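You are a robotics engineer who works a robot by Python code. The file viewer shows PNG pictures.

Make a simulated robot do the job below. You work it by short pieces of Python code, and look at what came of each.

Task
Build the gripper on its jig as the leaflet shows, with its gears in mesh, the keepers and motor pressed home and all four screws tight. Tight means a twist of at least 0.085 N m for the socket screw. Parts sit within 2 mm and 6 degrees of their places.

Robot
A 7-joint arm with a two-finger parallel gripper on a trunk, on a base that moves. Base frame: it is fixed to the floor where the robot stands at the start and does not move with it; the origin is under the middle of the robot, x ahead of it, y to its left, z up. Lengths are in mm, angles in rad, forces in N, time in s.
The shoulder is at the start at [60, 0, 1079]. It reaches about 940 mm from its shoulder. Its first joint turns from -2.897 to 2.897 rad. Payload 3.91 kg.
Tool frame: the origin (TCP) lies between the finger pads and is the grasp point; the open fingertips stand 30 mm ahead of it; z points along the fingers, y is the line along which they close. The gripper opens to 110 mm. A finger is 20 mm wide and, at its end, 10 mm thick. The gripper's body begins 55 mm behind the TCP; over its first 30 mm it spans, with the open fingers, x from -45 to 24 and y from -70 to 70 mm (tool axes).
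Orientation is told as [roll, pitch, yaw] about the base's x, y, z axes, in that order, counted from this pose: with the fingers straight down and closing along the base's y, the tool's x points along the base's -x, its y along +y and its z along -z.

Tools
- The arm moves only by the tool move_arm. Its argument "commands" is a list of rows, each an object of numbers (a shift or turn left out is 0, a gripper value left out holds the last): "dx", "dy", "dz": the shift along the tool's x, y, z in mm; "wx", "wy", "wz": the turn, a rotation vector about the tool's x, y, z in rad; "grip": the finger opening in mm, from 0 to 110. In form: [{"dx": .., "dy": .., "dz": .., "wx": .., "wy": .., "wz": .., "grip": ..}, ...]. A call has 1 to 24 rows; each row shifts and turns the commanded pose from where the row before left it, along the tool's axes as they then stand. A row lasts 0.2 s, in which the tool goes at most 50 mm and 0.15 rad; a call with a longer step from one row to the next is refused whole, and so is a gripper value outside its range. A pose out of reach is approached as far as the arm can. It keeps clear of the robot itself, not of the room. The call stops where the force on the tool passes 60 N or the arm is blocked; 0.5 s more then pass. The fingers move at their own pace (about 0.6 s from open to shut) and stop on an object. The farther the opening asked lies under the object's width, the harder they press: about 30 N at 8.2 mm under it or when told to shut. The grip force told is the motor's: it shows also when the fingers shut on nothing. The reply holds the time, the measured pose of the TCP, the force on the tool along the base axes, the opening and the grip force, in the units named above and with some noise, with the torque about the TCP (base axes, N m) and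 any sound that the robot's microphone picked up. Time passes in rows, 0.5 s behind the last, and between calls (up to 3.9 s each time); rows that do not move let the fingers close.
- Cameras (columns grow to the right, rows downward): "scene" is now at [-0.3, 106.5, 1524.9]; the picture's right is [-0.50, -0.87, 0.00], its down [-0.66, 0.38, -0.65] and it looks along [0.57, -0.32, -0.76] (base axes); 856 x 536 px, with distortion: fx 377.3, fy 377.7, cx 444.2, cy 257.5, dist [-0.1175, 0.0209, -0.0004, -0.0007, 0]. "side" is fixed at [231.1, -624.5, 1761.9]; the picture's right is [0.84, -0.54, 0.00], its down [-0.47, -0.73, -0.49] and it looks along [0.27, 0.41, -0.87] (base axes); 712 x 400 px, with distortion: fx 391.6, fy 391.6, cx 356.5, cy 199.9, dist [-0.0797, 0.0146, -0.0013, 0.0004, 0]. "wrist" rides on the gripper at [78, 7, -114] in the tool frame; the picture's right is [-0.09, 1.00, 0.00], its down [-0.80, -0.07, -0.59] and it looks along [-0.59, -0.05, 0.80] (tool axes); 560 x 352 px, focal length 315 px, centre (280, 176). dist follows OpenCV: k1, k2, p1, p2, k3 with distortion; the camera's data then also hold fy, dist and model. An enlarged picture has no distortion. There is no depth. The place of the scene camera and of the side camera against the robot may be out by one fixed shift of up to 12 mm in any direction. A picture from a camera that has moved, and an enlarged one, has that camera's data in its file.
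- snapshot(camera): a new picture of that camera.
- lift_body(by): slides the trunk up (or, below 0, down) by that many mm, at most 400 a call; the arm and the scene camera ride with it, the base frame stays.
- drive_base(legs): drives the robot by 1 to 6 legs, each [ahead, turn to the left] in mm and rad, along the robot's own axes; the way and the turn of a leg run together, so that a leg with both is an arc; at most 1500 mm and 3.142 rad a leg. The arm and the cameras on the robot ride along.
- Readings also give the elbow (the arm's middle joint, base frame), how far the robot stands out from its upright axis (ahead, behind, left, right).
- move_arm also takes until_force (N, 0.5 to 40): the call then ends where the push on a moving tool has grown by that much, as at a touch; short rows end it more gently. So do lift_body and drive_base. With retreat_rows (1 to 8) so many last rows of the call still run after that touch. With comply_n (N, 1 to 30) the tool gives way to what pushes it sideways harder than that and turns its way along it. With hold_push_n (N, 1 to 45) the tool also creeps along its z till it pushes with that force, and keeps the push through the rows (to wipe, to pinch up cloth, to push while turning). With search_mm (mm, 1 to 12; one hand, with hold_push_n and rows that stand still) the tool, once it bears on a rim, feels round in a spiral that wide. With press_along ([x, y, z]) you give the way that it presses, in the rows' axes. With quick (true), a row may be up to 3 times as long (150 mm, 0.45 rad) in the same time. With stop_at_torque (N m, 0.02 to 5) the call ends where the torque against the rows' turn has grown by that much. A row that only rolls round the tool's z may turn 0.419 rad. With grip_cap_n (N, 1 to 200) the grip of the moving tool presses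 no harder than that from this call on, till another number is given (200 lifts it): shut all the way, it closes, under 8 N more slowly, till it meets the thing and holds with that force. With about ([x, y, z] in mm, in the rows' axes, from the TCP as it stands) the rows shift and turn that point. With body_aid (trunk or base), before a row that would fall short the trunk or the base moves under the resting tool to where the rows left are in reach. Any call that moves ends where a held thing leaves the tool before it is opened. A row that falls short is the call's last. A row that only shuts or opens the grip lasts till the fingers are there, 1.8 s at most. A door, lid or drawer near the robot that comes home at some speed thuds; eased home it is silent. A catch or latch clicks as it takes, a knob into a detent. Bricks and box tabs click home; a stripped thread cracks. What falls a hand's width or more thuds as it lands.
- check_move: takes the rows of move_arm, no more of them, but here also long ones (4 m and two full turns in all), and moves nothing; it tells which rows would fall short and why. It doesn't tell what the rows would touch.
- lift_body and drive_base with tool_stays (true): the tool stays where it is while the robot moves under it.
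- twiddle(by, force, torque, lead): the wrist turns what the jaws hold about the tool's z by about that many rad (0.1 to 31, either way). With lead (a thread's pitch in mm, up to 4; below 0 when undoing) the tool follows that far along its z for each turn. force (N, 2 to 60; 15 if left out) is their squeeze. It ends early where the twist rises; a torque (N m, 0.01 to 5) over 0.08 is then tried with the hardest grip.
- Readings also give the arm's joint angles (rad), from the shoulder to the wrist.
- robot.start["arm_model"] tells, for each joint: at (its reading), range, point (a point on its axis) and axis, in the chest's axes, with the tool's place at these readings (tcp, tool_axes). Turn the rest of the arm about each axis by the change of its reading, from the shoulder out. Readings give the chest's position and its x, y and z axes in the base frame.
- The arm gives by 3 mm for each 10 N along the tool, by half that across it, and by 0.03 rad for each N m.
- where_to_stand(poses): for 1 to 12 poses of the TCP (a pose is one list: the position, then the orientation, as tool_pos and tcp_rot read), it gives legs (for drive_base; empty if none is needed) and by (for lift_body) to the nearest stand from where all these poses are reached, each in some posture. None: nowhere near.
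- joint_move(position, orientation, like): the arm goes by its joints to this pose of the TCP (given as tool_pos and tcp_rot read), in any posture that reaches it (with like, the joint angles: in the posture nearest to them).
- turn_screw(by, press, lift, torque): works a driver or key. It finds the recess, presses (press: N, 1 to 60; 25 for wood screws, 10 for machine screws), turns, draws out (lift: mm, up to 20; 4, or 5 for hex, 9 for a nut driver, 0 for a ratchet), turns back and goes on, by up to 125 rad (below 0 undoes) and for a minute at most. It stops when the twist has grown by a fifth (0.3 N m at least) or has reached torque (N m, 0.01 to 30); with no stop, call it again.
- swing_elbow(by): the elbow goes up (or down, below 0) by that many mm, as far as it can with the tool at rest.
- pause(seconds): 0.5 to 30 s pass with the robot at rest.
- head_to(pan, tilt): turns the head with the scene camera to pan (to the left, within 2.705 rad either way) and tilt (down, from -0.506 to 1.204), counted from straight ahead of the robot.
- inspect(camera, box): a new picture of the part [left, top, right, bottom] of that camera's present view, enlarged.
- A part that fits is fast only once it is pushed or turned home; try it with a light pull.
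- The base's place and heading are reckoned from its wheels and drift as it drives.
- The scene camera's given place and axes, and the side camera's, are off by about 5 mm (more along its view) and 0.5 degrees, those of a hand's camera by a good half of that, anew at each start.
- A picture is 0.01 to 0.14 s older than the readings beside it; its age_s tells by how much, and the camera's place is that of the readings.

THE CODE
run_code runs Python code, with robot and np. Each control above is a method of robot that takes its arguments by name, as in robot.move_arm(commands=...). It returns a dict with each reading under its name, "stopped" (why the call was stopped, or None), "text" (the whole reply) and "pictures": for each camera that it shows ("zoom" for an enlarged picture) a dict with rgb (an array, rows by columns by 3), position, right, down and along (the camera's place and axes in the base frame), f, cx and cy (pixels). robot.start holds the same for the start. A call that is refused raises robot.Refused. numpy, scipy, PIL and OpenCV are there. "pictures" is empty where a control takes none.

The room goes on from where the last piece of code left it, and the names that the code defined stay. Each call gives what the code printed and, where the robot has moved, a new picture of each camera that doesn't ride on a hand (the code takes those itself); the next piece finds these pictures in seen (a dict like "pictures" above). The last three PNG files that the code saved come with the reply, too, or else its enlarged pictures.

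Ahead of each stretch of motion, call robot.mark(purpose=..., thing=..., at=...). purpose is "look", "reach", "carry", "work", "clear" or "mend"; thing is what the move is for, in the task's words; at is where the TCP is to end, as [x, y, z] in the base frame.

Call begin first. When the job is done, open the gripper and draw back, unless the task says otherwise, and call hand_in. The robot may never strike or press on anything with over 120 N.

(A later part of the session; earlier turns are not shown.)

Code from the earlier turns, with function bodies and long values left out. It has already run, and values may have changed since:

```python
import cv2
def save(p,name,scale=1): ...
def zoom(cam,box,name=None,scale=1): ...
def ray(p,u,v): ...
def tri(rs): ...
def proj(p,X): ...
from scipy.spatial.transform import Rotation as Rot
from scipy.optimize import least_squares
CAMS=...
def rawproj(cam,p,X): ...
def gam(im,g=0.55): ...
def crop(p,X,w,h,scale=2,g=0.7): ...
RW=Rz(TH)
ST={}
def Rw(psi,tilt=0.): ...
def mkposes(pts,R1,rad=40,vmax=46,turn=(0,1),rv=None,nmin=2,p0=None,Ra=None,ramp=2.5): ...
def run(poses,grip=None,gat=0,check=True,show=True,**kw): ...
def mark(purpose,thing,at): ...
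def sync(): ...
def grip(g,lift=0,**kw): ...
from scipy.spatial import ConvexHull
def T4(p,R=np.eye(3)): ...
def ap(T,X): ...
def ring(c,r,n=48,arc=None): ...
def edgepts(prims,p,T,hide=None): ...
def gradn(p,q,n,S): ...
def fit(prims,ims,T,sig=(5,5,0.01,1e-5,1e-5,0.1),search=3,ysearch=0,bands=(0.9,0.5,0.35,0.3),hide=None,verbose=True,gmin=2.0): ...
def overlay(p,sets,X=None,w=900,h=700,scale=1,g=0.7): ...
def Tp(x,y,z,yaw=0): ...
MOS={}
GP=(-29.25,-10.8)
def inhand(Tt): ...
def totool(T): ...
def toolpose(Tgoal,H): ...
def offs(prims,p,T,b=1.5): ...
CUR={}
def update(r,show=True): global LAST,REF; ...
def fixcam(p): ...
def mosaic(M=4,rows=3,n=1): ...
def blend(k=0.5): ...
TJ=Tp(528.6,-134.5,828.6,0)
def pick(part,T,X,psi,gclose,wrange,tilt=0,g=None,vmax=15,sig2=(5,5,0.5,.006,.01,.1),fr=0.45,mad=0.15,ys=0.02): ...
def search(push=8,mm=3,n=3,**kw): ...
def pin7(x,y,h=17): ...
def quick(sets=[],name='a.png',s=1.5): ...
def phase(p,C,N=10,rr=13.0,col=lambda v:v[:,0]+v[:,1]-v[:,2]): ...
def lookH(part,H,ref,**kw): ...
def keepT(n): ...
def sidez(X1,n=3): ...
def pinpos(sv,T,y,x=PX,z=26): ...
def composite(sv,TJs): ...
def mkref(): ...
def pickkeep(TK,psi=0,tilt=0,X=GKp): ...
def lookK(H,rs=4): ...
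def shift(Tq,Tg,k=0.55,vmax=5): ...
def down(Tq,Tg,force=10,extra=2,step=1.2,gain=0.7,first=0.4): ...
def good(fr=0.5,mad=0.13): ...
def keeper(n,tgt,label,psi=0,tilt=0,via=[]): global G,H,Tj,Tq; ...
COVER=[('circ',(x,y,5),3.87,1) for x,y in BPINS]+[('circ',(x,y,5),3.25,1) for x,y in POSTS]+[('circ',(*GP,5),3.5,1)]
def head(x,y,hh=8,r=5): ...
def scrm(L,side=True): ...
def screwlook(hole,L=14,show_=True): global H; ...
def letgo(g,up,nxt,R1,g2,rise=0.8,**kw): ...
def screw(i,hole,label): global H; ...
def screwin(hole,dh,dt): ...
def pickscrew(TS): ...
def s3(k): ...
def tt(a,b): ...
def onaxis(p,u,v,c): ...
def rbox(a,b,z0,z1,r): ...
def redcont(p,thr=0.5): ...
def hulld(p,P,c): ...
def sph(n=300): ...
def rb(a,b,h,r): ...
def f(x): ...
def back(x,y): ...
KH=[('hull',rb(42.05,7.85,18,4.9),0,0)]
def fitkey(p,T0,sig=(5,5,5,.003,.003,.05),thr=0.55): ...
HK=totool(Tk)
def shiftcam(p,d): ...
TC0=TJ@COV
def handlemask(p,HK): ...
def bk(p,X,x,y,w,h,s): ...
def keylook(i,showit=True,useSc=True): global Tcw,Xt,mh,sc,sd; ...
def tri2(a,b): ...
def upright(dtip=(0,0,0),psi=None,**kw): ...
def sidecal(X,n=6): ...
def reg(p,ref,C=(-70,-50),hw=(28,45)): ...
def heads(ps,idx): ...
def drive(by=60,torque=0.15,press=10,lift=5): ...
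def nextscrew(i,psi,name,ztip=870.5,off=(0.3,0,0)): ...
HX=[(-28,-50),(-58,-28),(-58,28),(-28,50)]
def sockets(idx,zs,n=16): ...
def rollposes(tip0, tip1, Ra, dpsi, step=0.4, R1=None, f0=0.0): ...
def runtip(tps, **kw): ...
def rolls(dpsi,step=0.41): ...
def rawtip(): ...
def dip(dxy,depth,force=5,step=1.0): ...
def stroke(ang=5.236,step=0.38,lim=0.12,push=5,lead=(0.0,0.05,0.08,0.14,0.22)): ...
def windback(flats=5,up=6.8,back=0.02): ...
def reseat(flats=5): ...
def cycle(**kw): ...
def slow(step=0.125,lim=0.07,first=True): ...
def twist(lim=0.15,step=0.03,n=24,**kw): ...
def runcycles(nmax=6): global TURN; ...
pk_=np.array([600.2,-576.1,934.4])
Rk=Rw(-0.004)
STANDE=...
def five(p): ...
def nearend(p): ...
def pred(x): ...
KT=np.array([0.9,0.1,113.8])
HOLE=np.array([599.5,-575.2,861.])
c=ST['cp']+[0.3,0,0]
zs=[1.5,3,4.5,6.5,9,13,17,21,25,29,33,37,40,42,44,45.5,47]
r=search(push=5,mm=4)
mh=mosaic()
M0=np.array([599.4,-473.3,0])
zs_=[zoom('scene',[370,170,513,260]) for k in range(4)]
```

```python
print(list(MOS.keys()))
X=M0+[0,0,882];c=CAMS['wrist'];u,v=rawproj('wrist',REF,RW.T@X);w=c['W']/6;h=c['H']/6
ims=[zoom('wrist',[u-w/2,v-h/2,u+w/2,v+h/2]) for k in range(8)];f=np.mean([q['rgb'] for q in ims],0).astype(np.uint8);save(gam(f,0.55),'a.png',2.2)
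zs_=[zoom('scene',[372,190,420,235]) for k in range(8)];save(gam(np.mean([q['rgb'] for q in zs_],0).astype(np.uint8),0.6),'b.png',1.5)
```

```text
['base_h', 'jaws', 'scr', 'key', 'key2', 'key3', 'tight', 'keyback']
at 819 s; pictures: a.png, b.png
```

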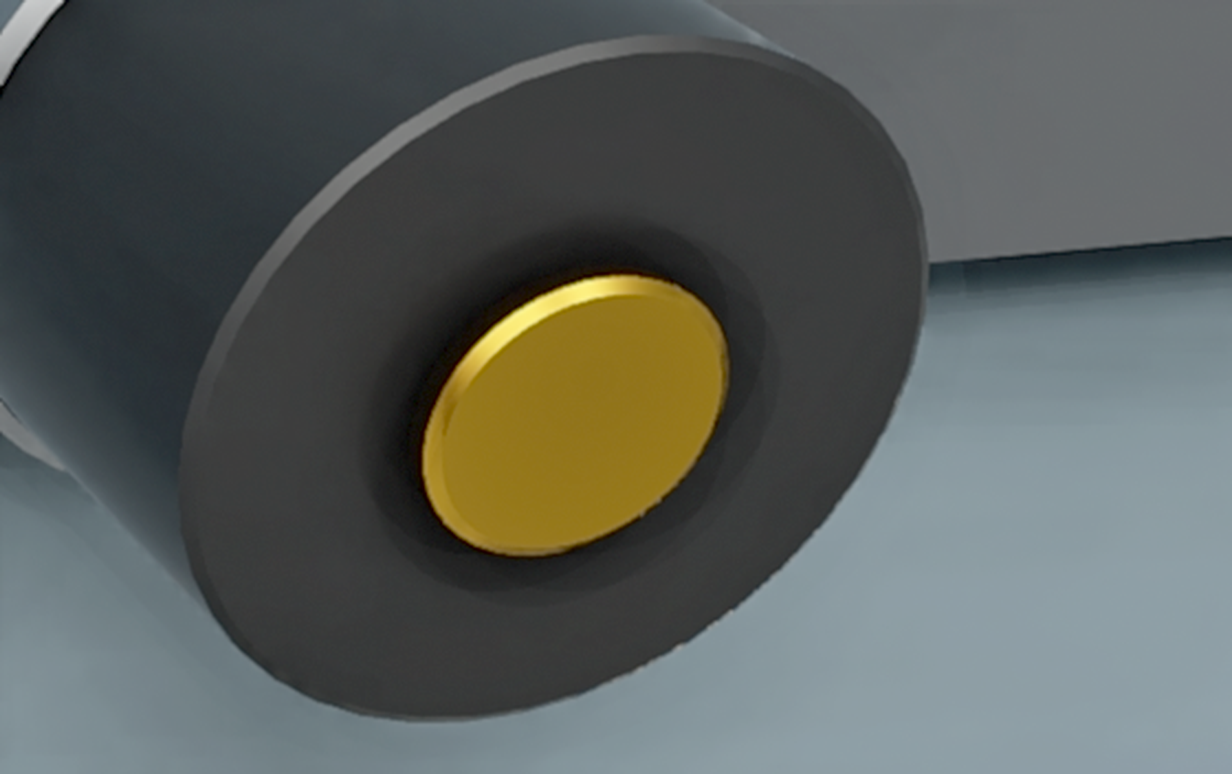

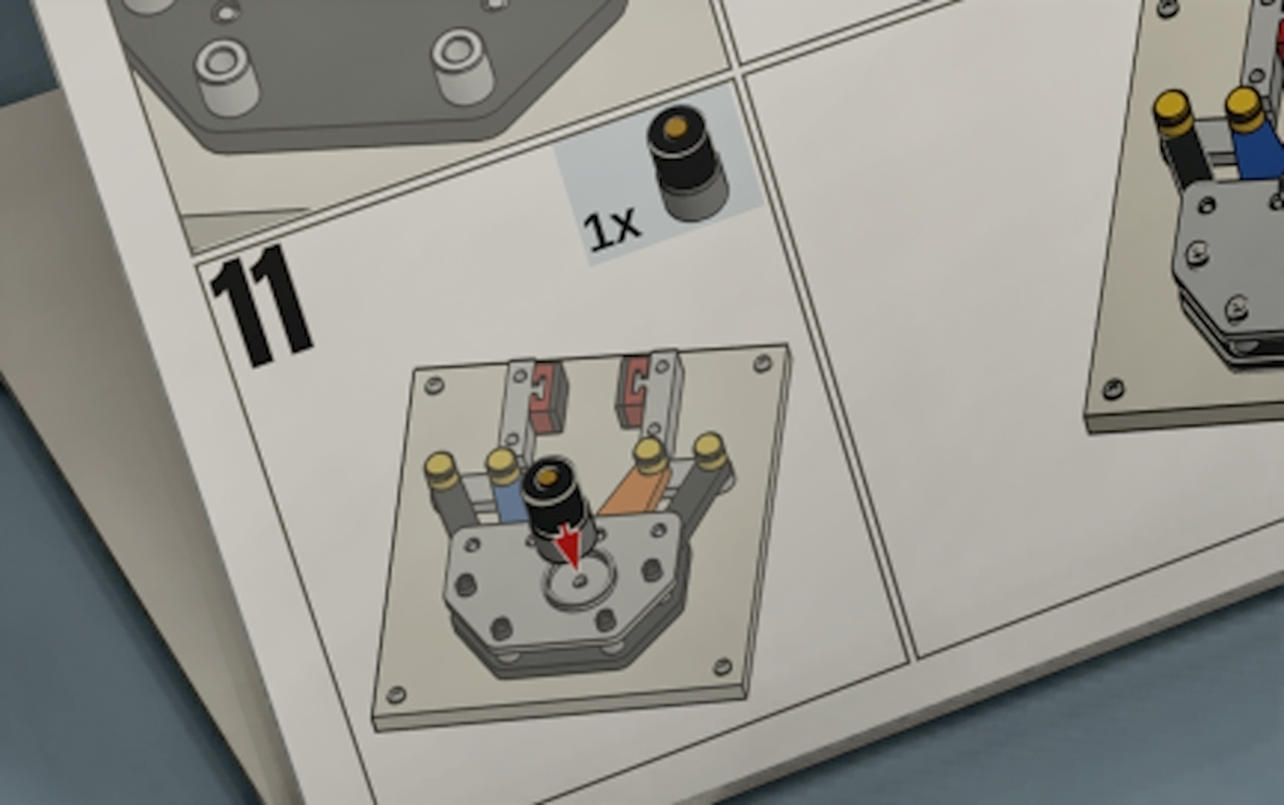

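```python
def bk2(p,X,x,y,w=700,h=700,s=1.5):
    u,v=proj(p,X);return (x-w/2)/s+u,(y-h/2)/s+v
Xc=M0+[0,0,855];pa,pb=MOS['key'],MOS['keyback']
print('cap',tri([ray(pa,*bk2(pa,Xc,414,423)),ray(pb,*bk2(pb,Xc,1166-700,450))]))
print('top',tri([ray(pa,*bk2(pa,Xc,408,414)),ray(pb,*bk2(pb,Xc,1157-700,434))]))
def motor(x):
    r1,z1,r2,z2,rc,zc=x
    return [('rev',(0,0,0),[(r1-0.5,0),(r1,0.5),(r1,z1-0.8),(r1-0.8,z1),(r2,z2-0.6),(r2-0.6,z2)],0),('rev',(0,0,0),[(rc,z2),(rc,zc-0.5),(rc-0.5,zc)],-1)]
xm=np.array([16,22,14.5,52,6,53.5]);TM=Tp(599.4,-473.3,828.6)
save(np.hstack([overlay(p,[(motor(xm),TM)],Xc,700,700,1.5,0.55) for p in (pa,pb)]),'a.png')
```

```text
cap (array([ 597.55, -476.82,  886.55]), [np.float64(0.3378256245524866), np.float64(0.3378256245523554)])
top (array([ 597.37, -476.42,  883.68]), [np.float64(0.47800052731538284), np.float64(0.4780005273156488)])
at 819 s; pictures: a.png
```

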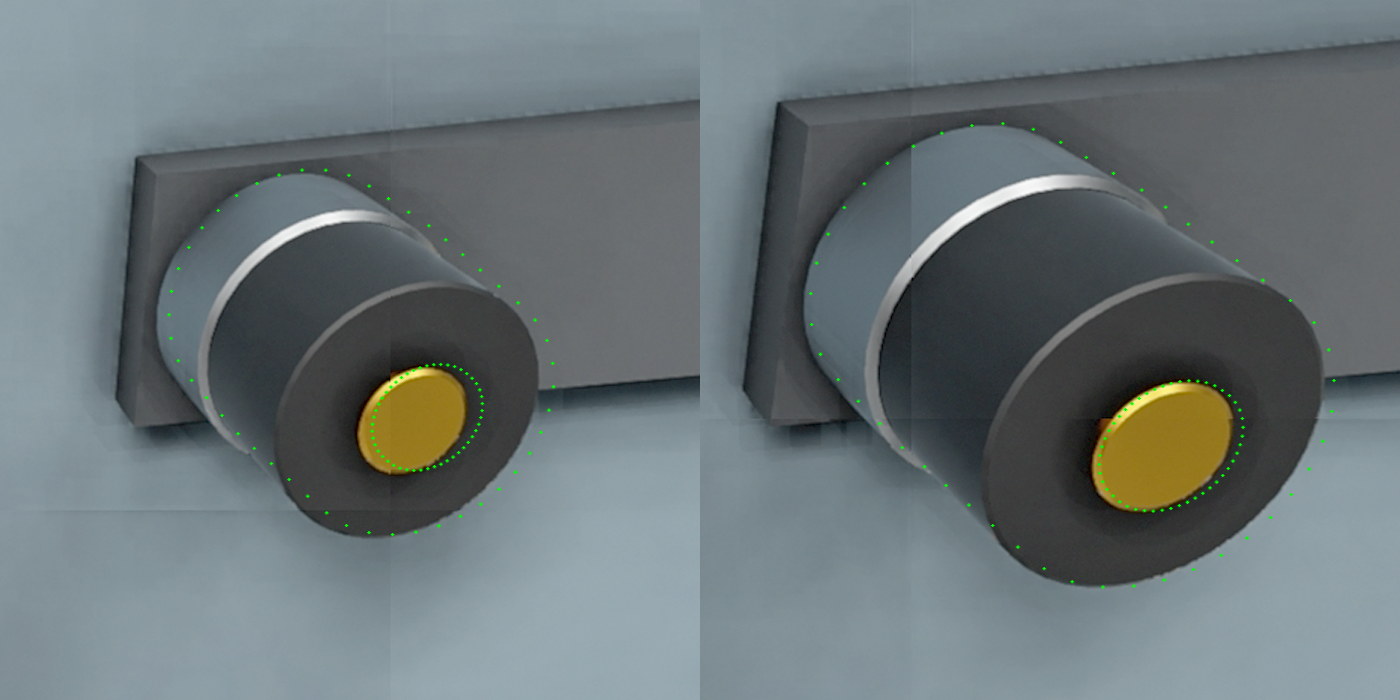

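```python
TM=Tp(599.5,-474.7,828.6);MOTOR=motor(xm)
mark('clear','T-handle hex key',ST['p']+[0,0,52])
sync();c=ST['cp'].copy()
r=grip(34)
mark('reach','motor',[599.5,-474.7,889])
ps=mkposes([c+[0,0,56],np.array([600,-478,984.]),np.array([600,-474.7,925.])],Rw(0),rad=[10,28],turn=(0.1,0.8));ps+=[ps[-1]]
for p,R in ps: print(np.round(p,0),end=' ')
k=next(i for i,(p,R) in enumerate(ps) if p[2]>c[2]+48)
r=run(ps,grip=50,gat=k+1)
mh=mosaic();MOS['mot']=mh
save(overlay(mh,[(MOTOR,TM)],None,1400,660,0.625),'a.png')
```

```text
t819.9 p=[ 603.  -574.2  932.1] rpy=[0.004, 0.003, -0.005] F=[-0.6  0.3  0. ] T=[-0.02 -0.03  0.01] open 34.3 gf 0 | err [ 0.2  0.1 -0.4] [1. 1. 0.]
[ 603. -574.  944.] [ 603. -574.  970.] [ 602. -548.  987.] [ 601. -508.  984.] [ 600. -478.  963.] [ 600. -475.  936.] [ 600. -475.  925.] [ 600. -475.  925.] t821.8 p=[ 599.5 -476.6  925.2] rpy=[0.003, 0.003, -0.005] F=[-0.7 -0.2 -0.3] T=[ 0.01 -0.01  0.01] open 50.3 gf 0 | err [-0.5 -1.9  0.2] [ 3.  3. -5.]
at 822 s; pictures: scene, side, n.png, a.png
```

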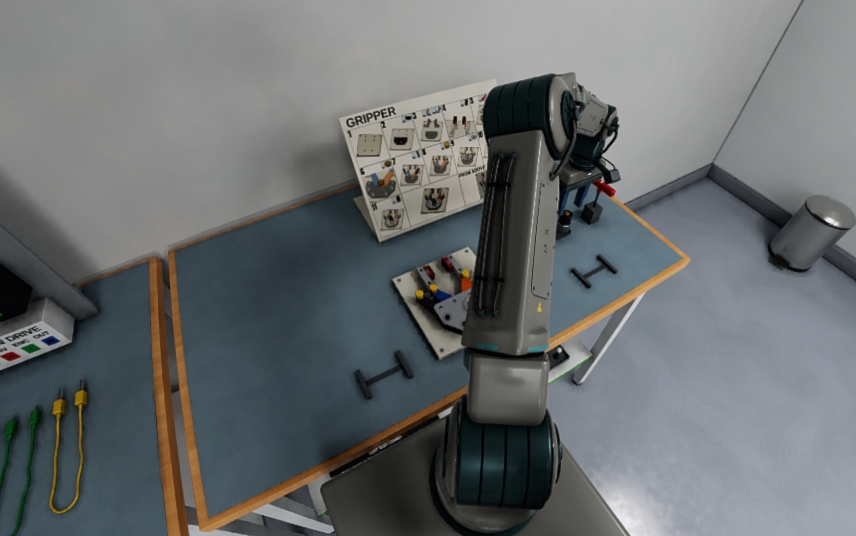

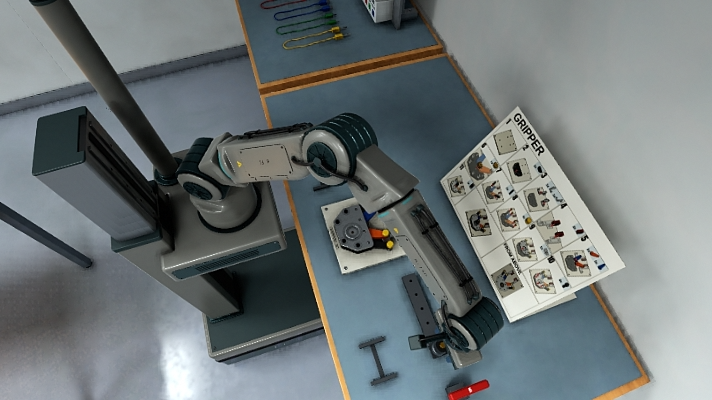

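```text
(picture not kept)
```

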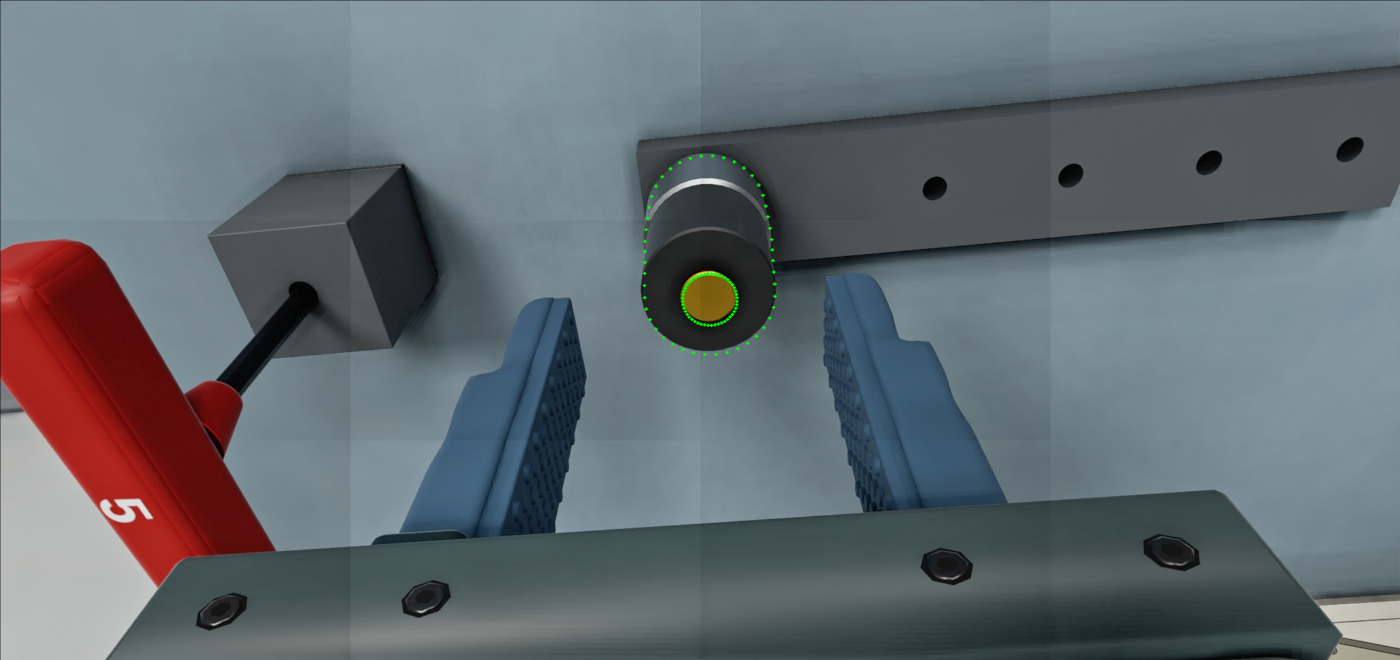

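```python
def motor(x):
    r1,z1,r2,z2,rc,zc=x
    return [('rev',(0,0,0),[(r1-0.6,0),(r1,0.6),(r1,z1-0.6),(r1-0.6,z1),(r2,z2-0.6),(r2-0.6,z2)],0),('rev',(0,0,0),[(rc,z2),(rc,zc-0.5),(rc-0.5,zc)],-1),
            ('circ',(0,0,z1),r2,1,(2.1,4.2)),('circ',(0,0,z1-0.6),r1,-1,(2.1,4.2))]
def meas_edges(prims,p,T,b):
    X,q,n,S,I=edgepts(prims,p,T);px=np.linalg.norm(T[:3,3]-p['position'])/p['f'];B=b/px;t=np.linspace(-B,B,41)
    g=gradn(p,q[None]+t[:,None,None]*n[None],n[None],S[None]);i=np.argmax(g,0);gm=g[i,np.arange(len(X))];ok=(gm>2)&(i>0)&(i<40)
    return q+t[i][:,None]*n,n,ok,px
views=[MOS['mot'],MOS['keyback'],MOS['key']];xs_=np.r_[16,22,14.8,51.3,6,52.8,599.2,-475.0,599.6,-474.0,599.6,-475.2]
for b in (1.2,0.8,0.5,0.4):
    E=[meas_edges(motor(xs_[:6]),p,Tp(*xs_[6+2*k:8+2*k],828.6),b) for k,p in enumerate(views)]
    def f(x):
        out=[]
        for k,p in enumerate(views):
            q=edgepts(motor(x[:6]),p,Tp(*x[6+2*k:8+2*k],828.6))[1];Q,n,ok,px=E[k];out.append((((q-Q)*n).sum(1)*px)[ok])
        return np.concatenate(out)
    s=least_squares(f,xs_,loss='cauchy',f_scale=0.12,diff_step=1e-5);xs_=s.x;print(np.round(xs_,2).tolist(),np.median(abs(s.fun)),len(s.fun))
xm=xs_[:6];MOTOR=motor(xm);TM=Tp(*xs_[6:8],828.6)
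save(np.hstack([overlay(p,[(MOTOR,Tp(*xs_[6+2*k:8+2*k],828.6))],Xc,700,700,1.7,0.55) for k,p in enumerate(views[:2])]),'a.png')
```

```text
[16.13, 21.56, 15.0, 50.25, 5.95, 52.7, 598.93, -475.01, 599.66, -473.79, 599.88, -474.72] 0.09579148610304652 516
[16.13, 21.55, 14.99, 50.29, 5.8, 52.84, 598.94, -475.0, 599.67, -473.79, 599.89, -474.72] 0.0800711732543657 479
[16.14, 21.55, 15.01, 50.24, 5.83, 52.78, 598.95, -475.01, 599.67, -473.78, 599.9, -474.72] 0.07707271895399961 451
[16.14, 21.56, 15.01, 50.21, 5.82, 52.8, 598.94, -475.01, 599.67, -473.79, 599.9, -474.73] 0.06473198033190641 426
at 822 s; pictures: a.png
```

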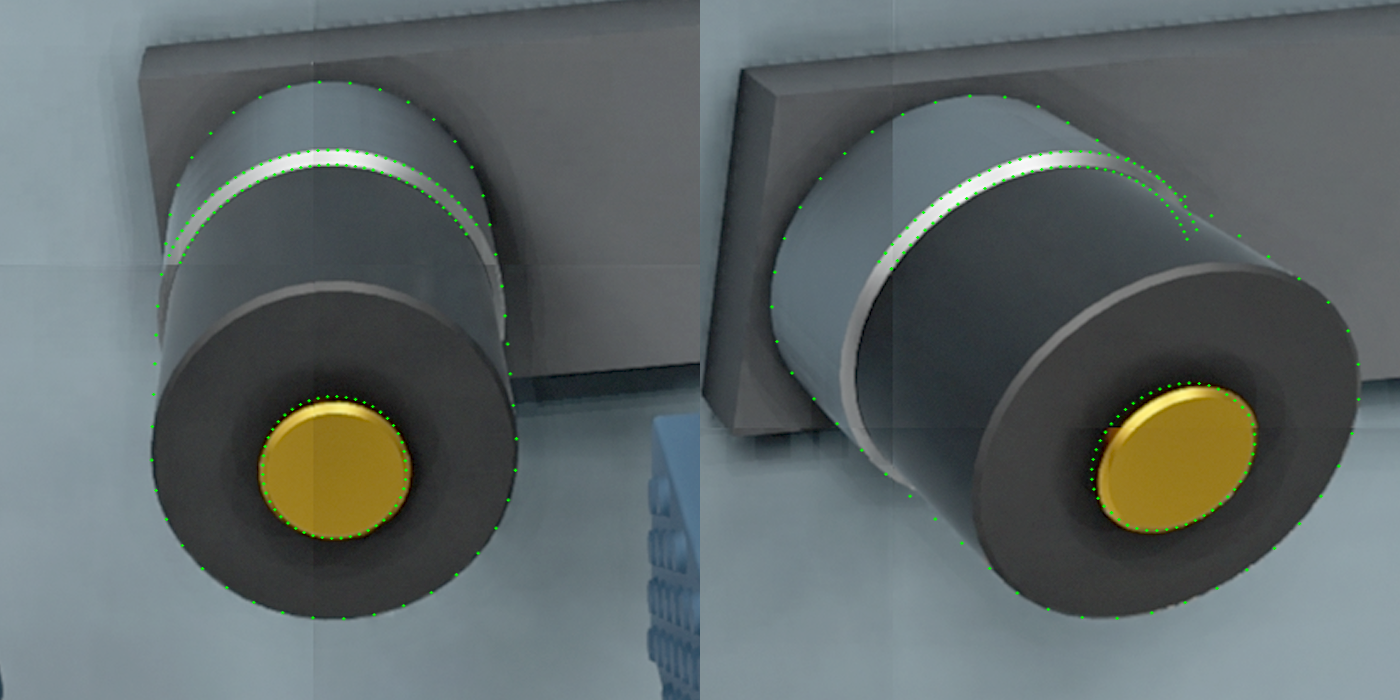

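```python
MOTOR=motor(xm);MOTOR[1]=('rev',(0,0,0),[(5.95,51.6),(5.95,52.1),(5.4,52.7)],-1)
TM=fit(MOTOR,mh,TM,sig=(5,5,.3,.002,.002,1e-5),search=0)
Hm=pick(MOTOR,TM,[0,0,25],0,0,(27,32),sig2=(5,5,0.4,.004,.006,1e-5),ys=0)
print(Hm[:3,3],Rot.from_matrix(inhand(Hm)[:3,:3]).as_euler('xyz'))
save(overlay(CUR['m'],[(MOTOR,inhand(Hm))],None,1400,660,0.625),'a.png')
```

```text
fit [ 598.89 -475.02  828.81] rpy [-0.001, -0.0006, 0.0] n 172/176 mad 0.051 sd [0.06 0.05 0.18 1.19 1.31 0.01]
t823.2 p=[ 597.8 -474.4  886.9] rpy=[0.003, 0.002, 0.003] F=[ 0.6  0.5 -0.3] T=[ 0.02 -0.04 -0.01] open 50.3 gf 0 | err [-0.3  0.6 -0.2] [3. 2. 3.]
  grasp point off by [-0.87 -0.76 -0.68]
t823.9 p=[ 597.3 -474.2  887.8] rpy=[-0.001, -0.003, 0.004] F=[0.  1.6 0.1] T=[ 0.04 -0.01 -0.01] open 29.4 gf 30 | err [-0.7  0.8  0.7] [-1. -3.  4.]
  fit [ 599.22 -474.89  829.46] rpy [-0.0065, -0.002, 0.0] n 144/152 mad 0.032 sd [0.06 0.07 0.17 1.69 2.03 0.01]
[-1.67 -0.64 58.36] [-0.01 -0.    0.  ]
at 824 s; pictures: scene, side, n.png, a.png
```

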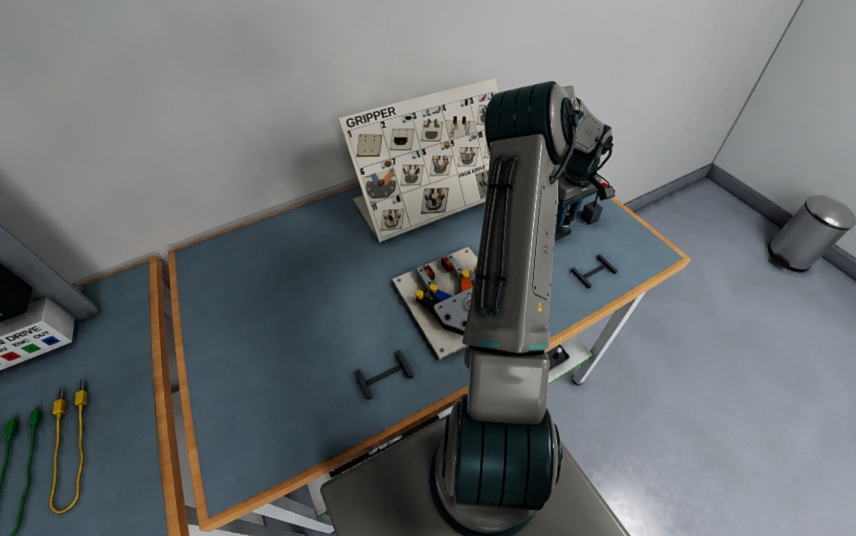

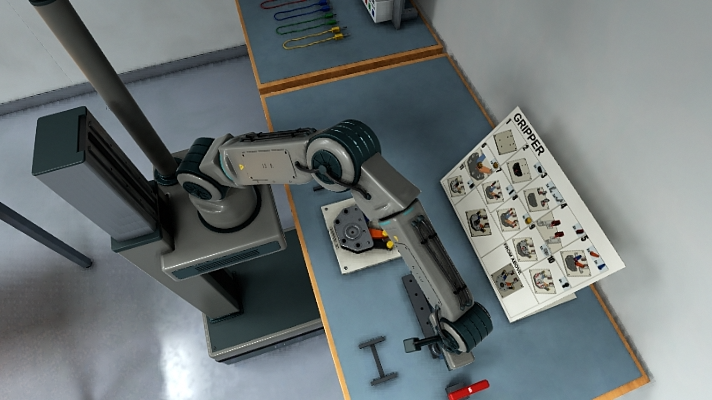

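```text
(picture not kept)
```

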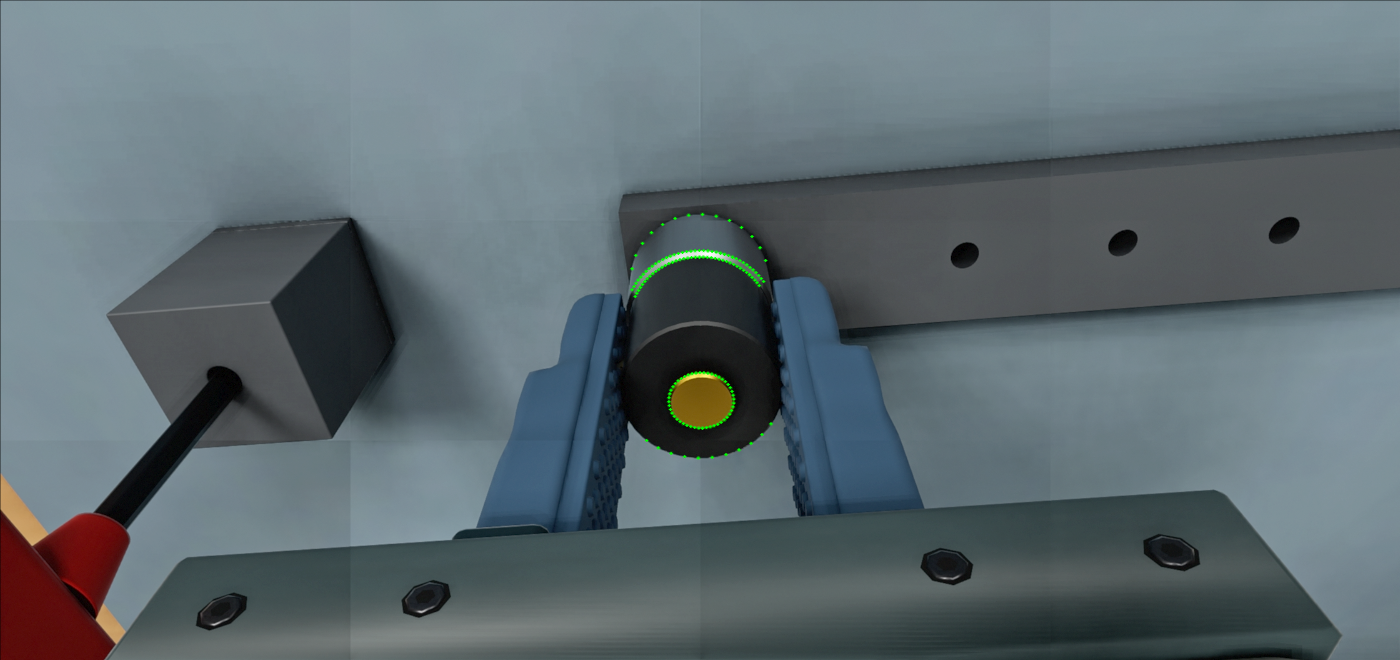

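```python
pre=sidecal(ap(TJ,[0,0,20]),6)
Hm=totool(T4(inhand(Hm)[:3,3],Rot.from_euler('xyz',[-0.003,-0.002,0]).as_matrix()))
TGm=Tp(*(ap(TC0,[GP[0],GP[1],5])+[-1.2,-0.6,0]));print(TGm[:3,3],toolpose(TGm,Hm)[0])
mark('carry','motor',toolpose(TGm,Hm)[0])
blend(0.5);c=ST['cp'].copy();p,R=toolpose(TGm,Hm);R=Rw(0)
ps1=[(c+[0,0,z],ST['cR']) for z in (3,11)]
ps2=mkposes([c+[0,0,62],np.r_[p[:2],p[2]+42],p+[0,0,16]],R,rad=[25,14],p0=c+[0,0,11],ramp=2)
r=run(ps1+ps2+[ps2[-1]])
mh=mosaic();CUR['m']=mh
Tq=fit(MOTOR,mh,inhand(Hm),sig=(1,1,.5,.004,.006,1e-5),search=1);print('slip',totool(Tq)[:3,3]-Hm[:3,3])
def motmask(p,T):
    m=np.zeros(p['rgb'].shape[:2],np.uint8);P=np.vstack([ring(np.array([0,0,z]),16.2,48)[0] for z in (0,50)]);u=proj(p,ap(T,P));cv2.fillConvexPoly(m,np.round(u[ConvexHull(u).vertices]).astype(np.int32),1);return cv2.dilate(m,np.ones((11,11),np.uint8))
save(overlay(mh,[(MOTOR,Tq),(COVER,TC0)],ap(Tq,[0,0,0]),1400,800,1.3),'a.png');save(gam(pre['rgb'],0.6),'b.png',1.7)
```

```text
[ 498.22 -145.54  854.25] [ 496.46 -145.04  912.61]
t827.2 p=[ 497.3 -145.   926.3] rpy=[0.0, 0.0, 0.002] F=[ 1.2 -0.2 -1.8] T=[ 0.04  0.01 -0.02] open 29.4 gf 30 | err [ 0.9  0.1 -2.4] [0. 0. 2.]
  fit [ 498.9  -145.6   867.92] rpy [-0.0052, 0.0021, -0.0015] n 139/152 mad 0.035 sd [0.06 0.06 0.18 1.57 1.93 0.01]
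slip [ 0.07  0.02 -0.03]
at 827 s; pictures: scene, side, n.png, a.png, b.png
```

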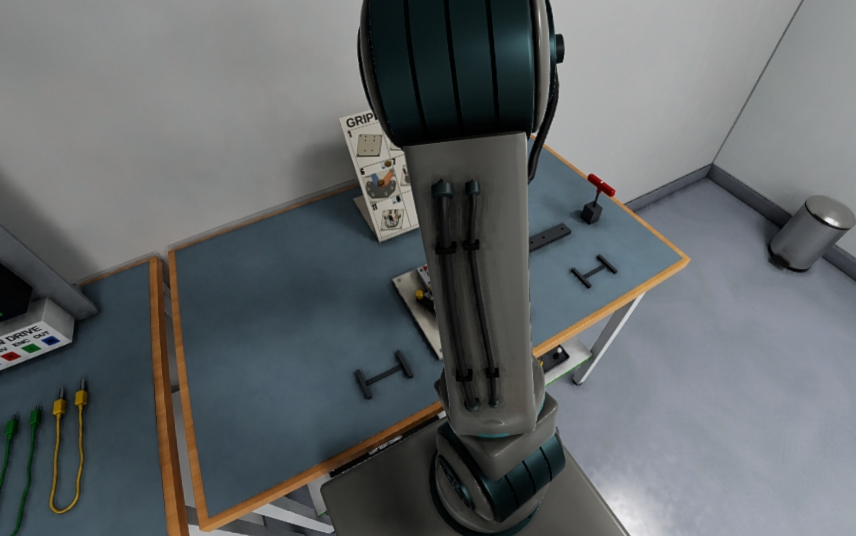

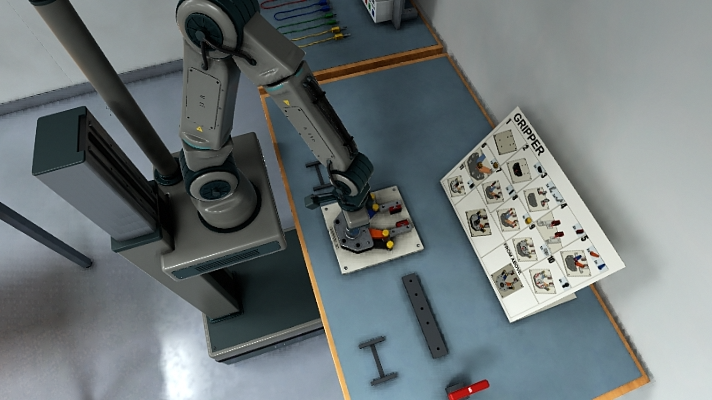

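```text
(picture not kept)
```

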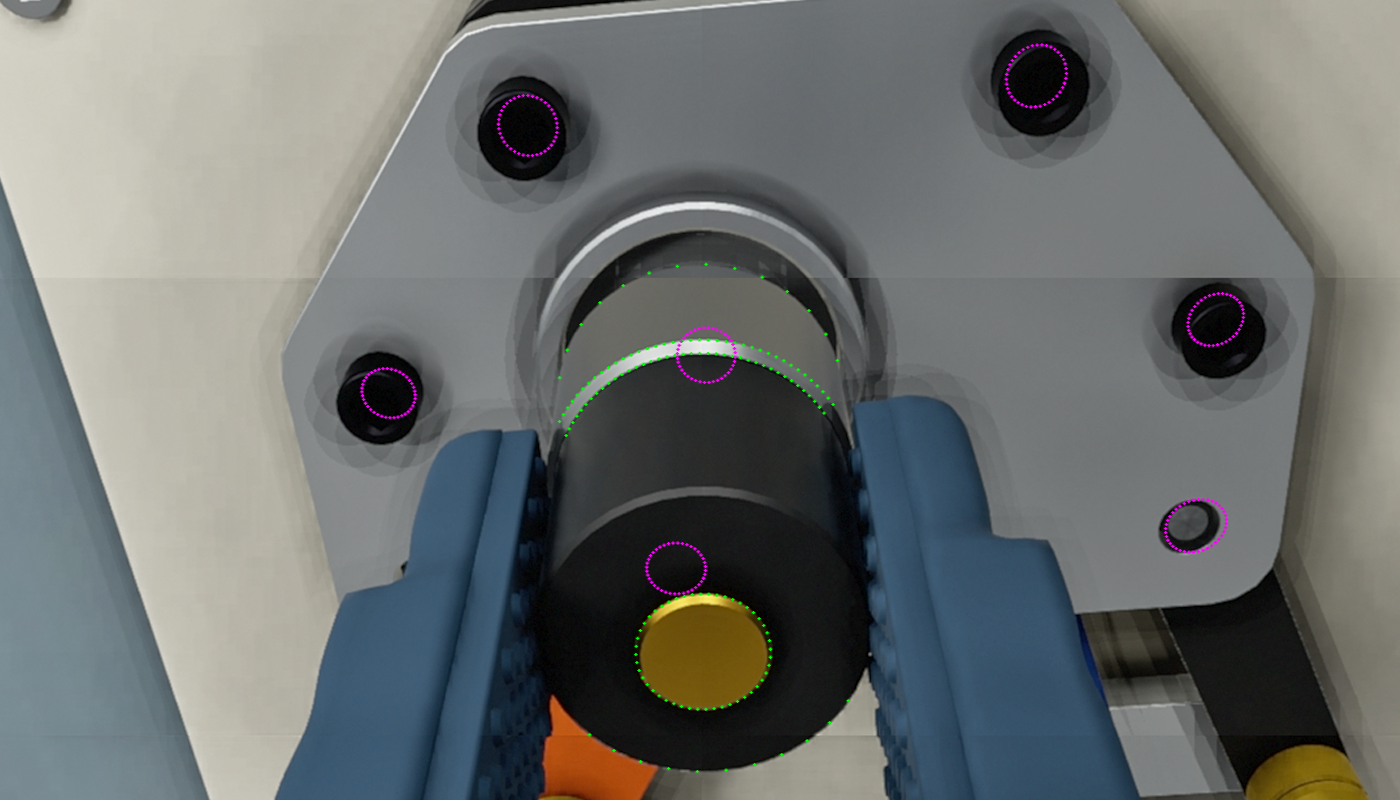

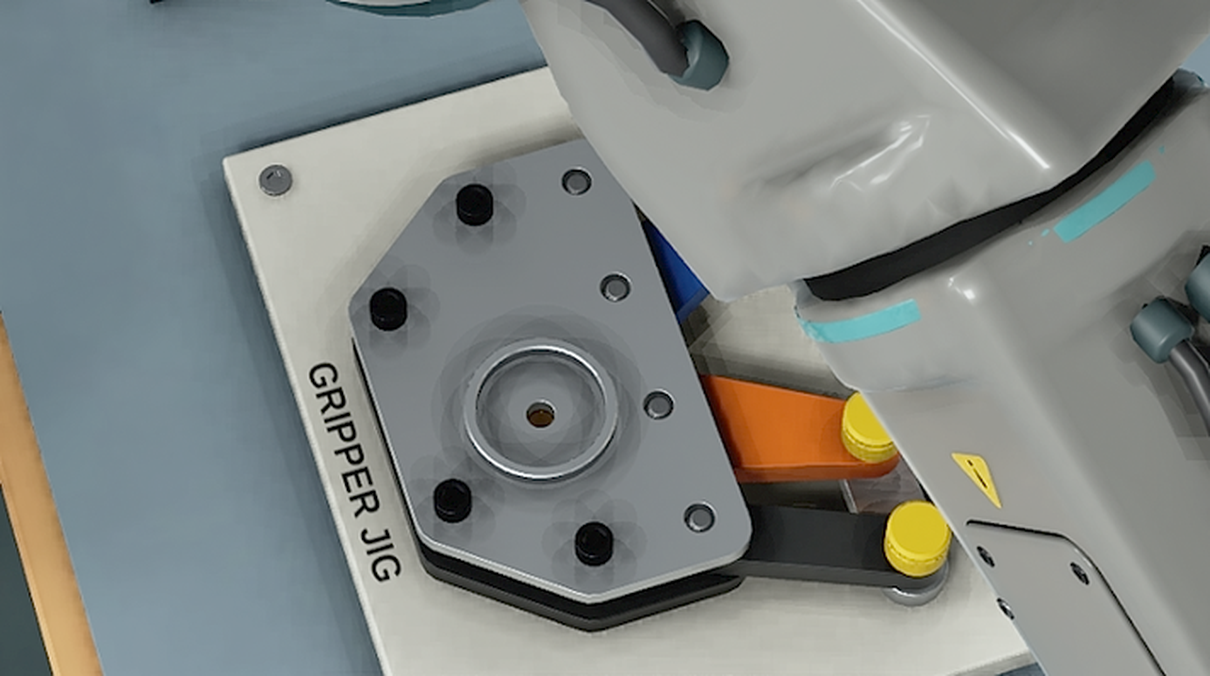

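```python
def headat(x,y,gap=0.0,r=4.8): return ('rev',(x,y,5+gap),[(r-0.3,0),(r,0.3),(r,5.5),(r-0.5,6)],1)
hide=motmask(mh,Tq)
for r_ in (4.7,4.85,5.0):
    HEADS=[headat(x,y,0,r_) for x,y in HX]
    Tcw=fit(HEADS+[COVER[0]],mh,TC0,sig=(5,5,1,.003,.003,.01),search=2,hide=hide)
    print(r_,offs(HEADS+[COVER[0]],mh,Tcw,0.8))
RINGP=[('circ',(GP[0],GP[1],10),16.9,1,(2.0,4.3)),('circ',(GP[0],GP[1],9.4),19.5,-1,(2.0,4.3))]
print(offs(RINGP,mh,Tcw,1.0))
print('ring centre',ap(Tcw,[GP[0],GP[1],5]),'motor',Tq[:3,3])
save(overlay(mh,[(HEADS+[COVER[0]]+RINGP,Tcw)],ap(Tcw,[-35,0,5]),1500,800,1.55,g=0.5),'a.png')
```

```text
fit [ 528.27 -134.66  849.11] rpy [-0.0031, 0.004, -0.0005] n 228/232 mad 0.078 sd [0.04 0.03 0.09 1.46 1.76 0.58]
4.7 [(0.15, 48, 58), (0.12, 48, 54), (0.16, 48, 39), (0.19, 48, 48), (0.03, 40, 83)]
  fit [ 528.31 -134.58  849.03] rpy [-0.0036, 0.0012, -0.0008] n 232/232 mad 0.033 sd [0.03 0.02 0.08 1.28 1.58 0.48]
4.85 [(0.0, 48, 58), (0.0, 48, 55), (0.01, 48, 39), (0.03, 48, 48), (0.01, 40, 83)]
  fit [ 528.55 -134.53  848.65] rpy [-0.0019, -0.0003, -0.0] n 228/232 mad 0.087 sd [0.04 0.03 0.09 1.53 1.95 0.61]
5.0 [(-0.11, 48, 57), (-0.11, 48, 55), (-0.13, 48, 39), (-0.09, 48, 48), (0.03, 40, 83)]
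[(-0.18, 40, 67), (0.27, 40, 126)]
ring centre [ 499.3  -145.32  853.66] motor [ 498.9  -145.6   867.92]
at 827 s; pictures: a.png
```

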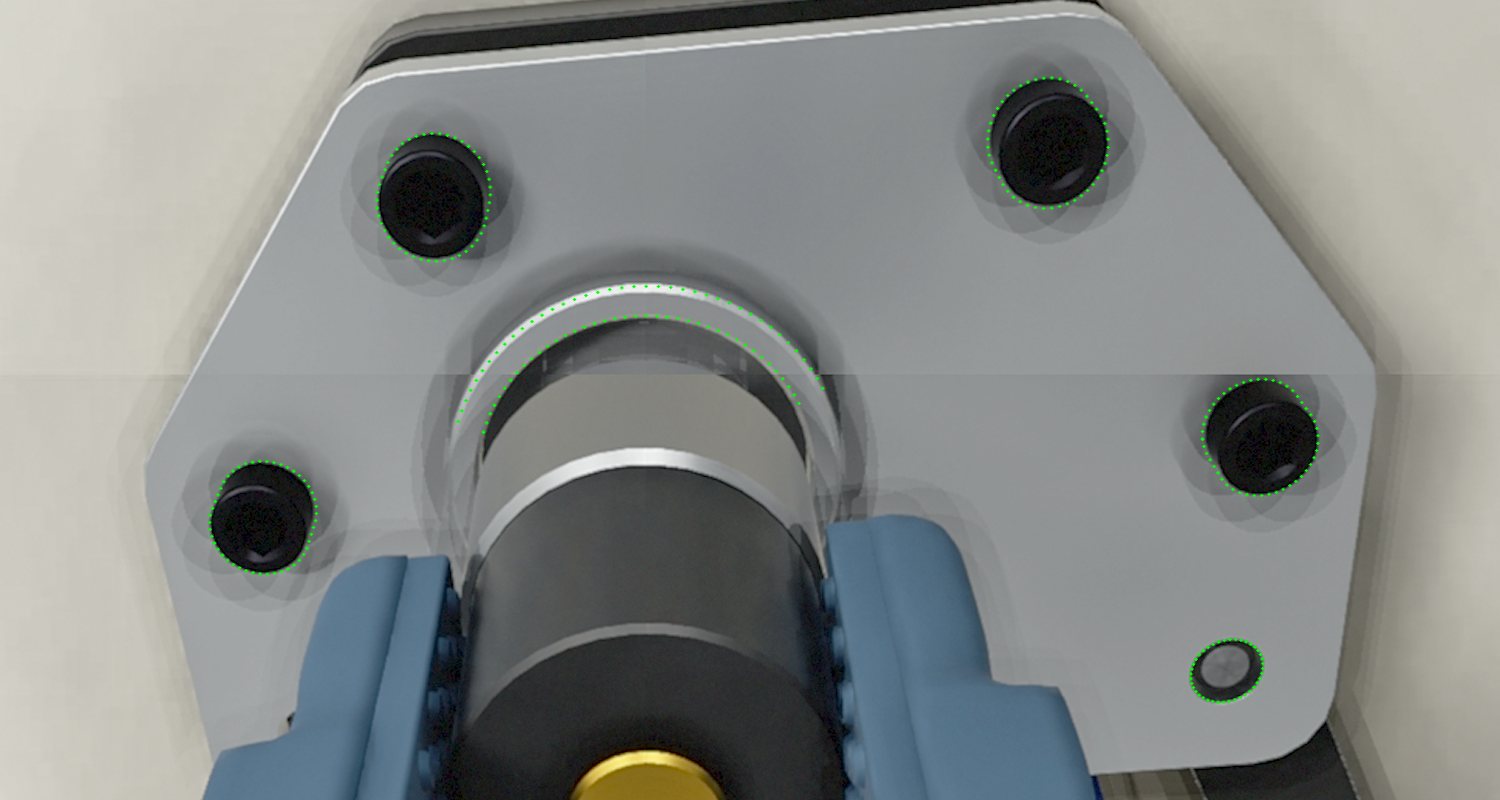

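```python
HEADS=[headat(x,y,0,4.85) for x,y in HX];CREF2=HEADS+[COVER[0]]
Tcw=fit(CREF2,mh,Tcw,sig=(5,5,1,.003,.003,.01),search=0,hide=hide,verbose=False)
Tg=Tp(*ap(Tcw,[GP[0],GP[1],5]));Hm=totool(Tq);print(Tg[:3,3]-Tq[:3,3])
r=down(Tq,Tg,force=6,extra=1.5,step=1.2,gain=0.7);sync()
def motlook():
    global mh,Tq,Tcw
    mh=mosaic();Tq=fit(MOTOR[1:]+[('rev',(0,0,0),[(15,40),(15,49.6),(14.4,50.2)],0)][:0]+[MOTOR[0]],mh,inhand(Hm),sig=(1,1,2,.004,.006,1e-5),search=1,verbose=False)
    Tcw=fit(CREF2,mh,TC0,sig=(5,5,1,.003,.003,.01),search=2,hide=motmask(mh,Tq),verbose=False)
    print('  motor in ring',ap(np.linalg.inv(Tcw),Tq[:3,3])-[GP[0],GP[1],5],'tilt',Rot.from_matrix(Tcw[:3,:3].T@Tq[:3,:3]).as_euler('xyz')*1e3,'slip',totool(Tq)[:3,3]-Hm[:3,3])
    save(overlay(mh,[(MOTOR,Tq),(CREF2+RINGP,Tcw)],ap(Tcw,[-30,0,15]),1400,800,1.3,g=0.6),'a.png')
motlook()
```

```text
[  0.16   0.26 -13.81]
t830.1 p=[ 497.5 -145.3  914.8] rpy=[-0.001, -0.002, 0.003] F=[ 2.5 -0.9 -0.4] T=[-0.01 -0.08  0.03] open 29.4 gf 30 | err [ 0.1 -0.5  3.8] [-1. -2.  1.]
  motor in ring [-0.15 -0.46  2.53] tilt [-2.3   1.93  0.42] slip [0.03 0.01 0.09]
at 830 s; pictures: scene, side, n.png, a.png
```

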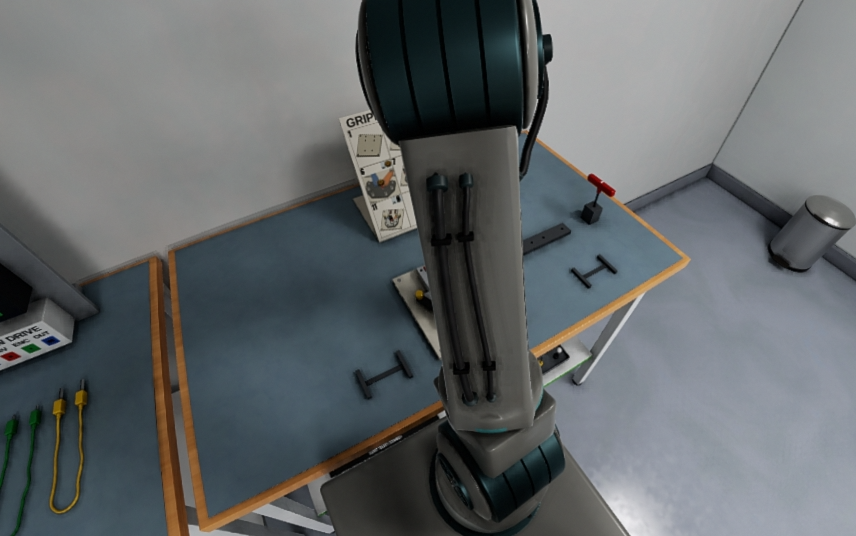

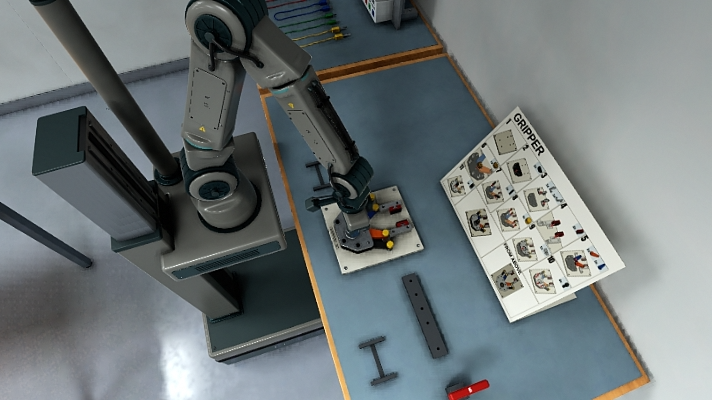

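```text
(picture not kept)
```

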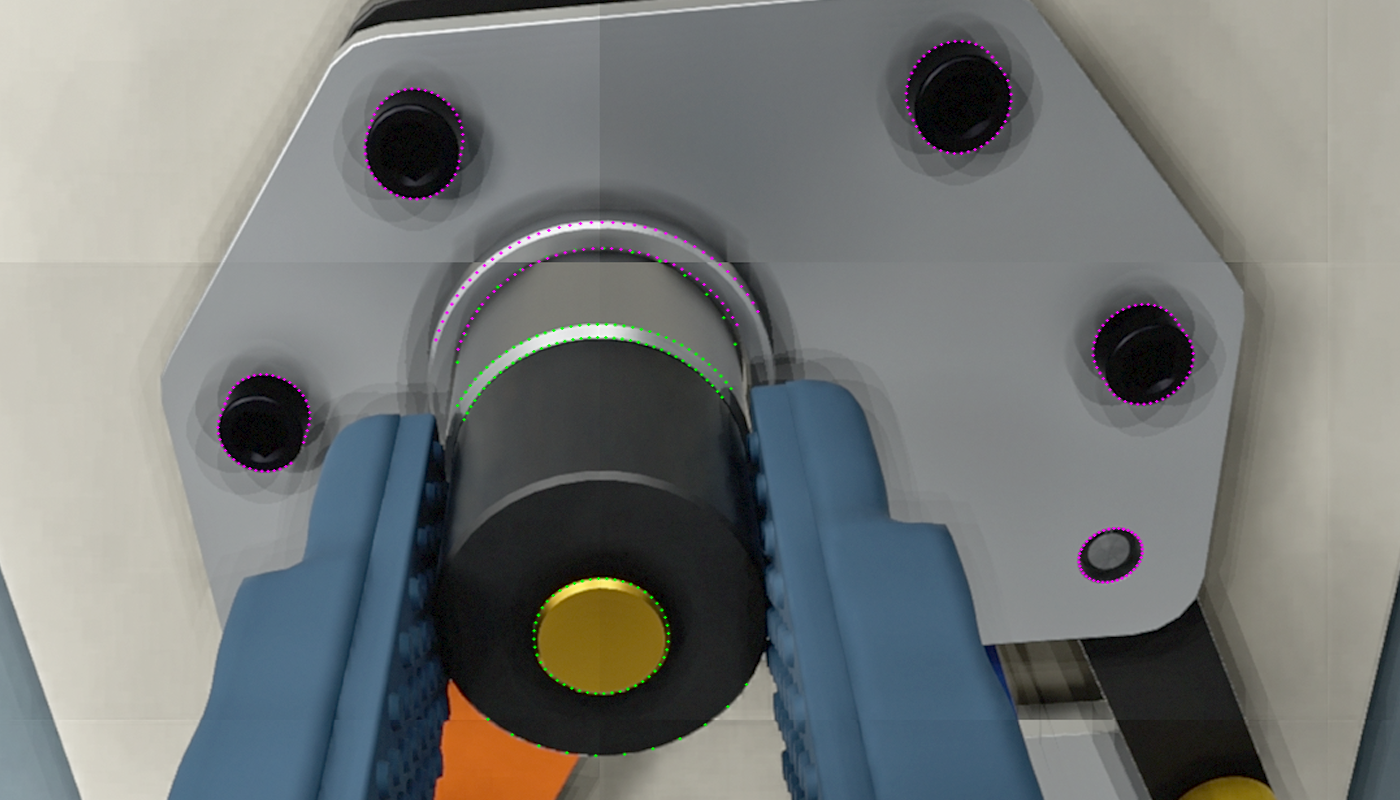

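```python
mark('work','motor',ST['p']-[0,0,2.5])
r=update(robot.move_arm(commands=[dict(dz=0.0)]*7,hold_push_n=25));sync();print(r['text'])
motlook()
```

```text
t831.7 p=[ 498.  -145.4  911.8] rpy=[0.0, -0.006, 0.002] F=[ 0.8  0.7 22.2] T=[ 0.05 -0.02  0.02] open 29.3 gf 30 | err [ 0.5 -0.1 -2.9] [ 1. -4. -1.]
   >> ['heard: snap']
t: 831.7
tool_pos: [446.0, -264.9, 911.8]
tcp_rot: [0.001, -0.004, -0.251]
ft_force: [1.0, 0.5, 22.2]
mean force: [1.26, -0.36, 17.3]
ft_torque: [0.04, -0.03, 0.02]
opening: 29.3
grasp_force: 29.9
joint angles: [-0.024, 0.3, -0.6, 2.424, 0.37, 0.49, -0.874]
elbow: [347.5, -97.0, 1408.4]
joints allow a turn about the tool's z of: [4.712, -3.665]
trunk travel left (down, up): [-499.0, 111.0]
robot x, y, heading: [155.8, -29.8, -0.238]
stands out: [397.0, 250.0, 258.0, 258.0]
chest position: [153.0, -29.0, 1054.5]
chest axes: [[0.971, -0.239, 0.0008], [0.239, 0.971, -0.0005], [-0.0006, 0.0006, 1.0]]
head pan, tilt: [-0.518, 0.86]
heard: snap
  motor in ring [ 0.4  -0.25 -1.03] tilt [ 1.78  2.86 -1.17] slip [ 0.25  0.24 -0.65]
at 832 s; pictures: scene, side, n.png, a.png
```

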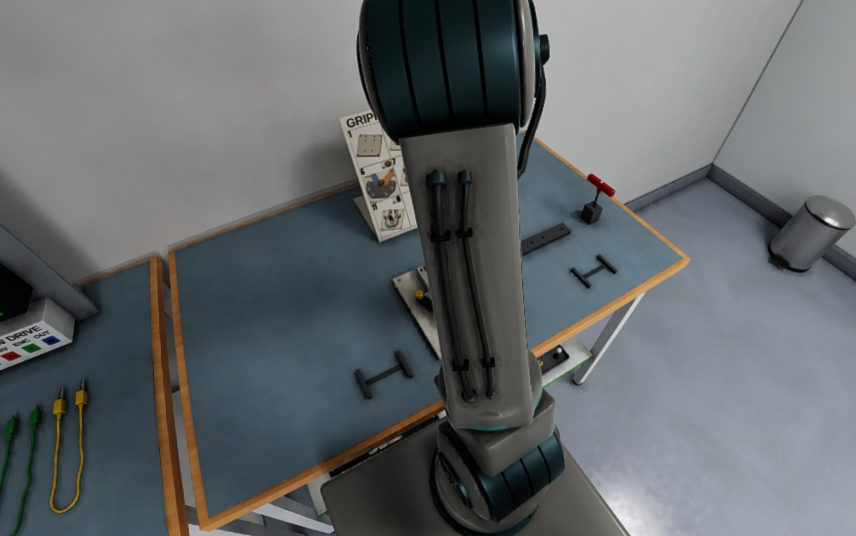

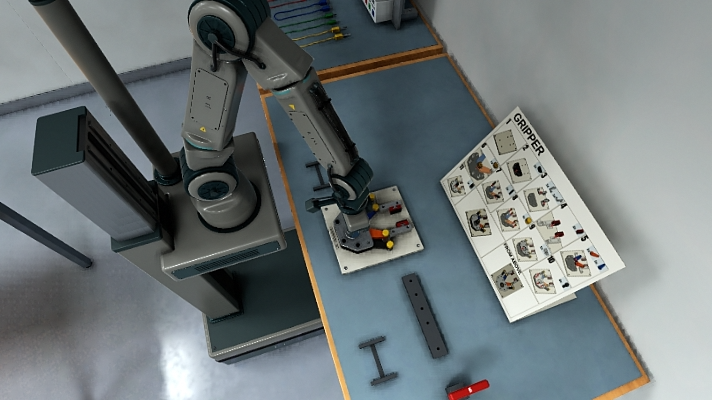

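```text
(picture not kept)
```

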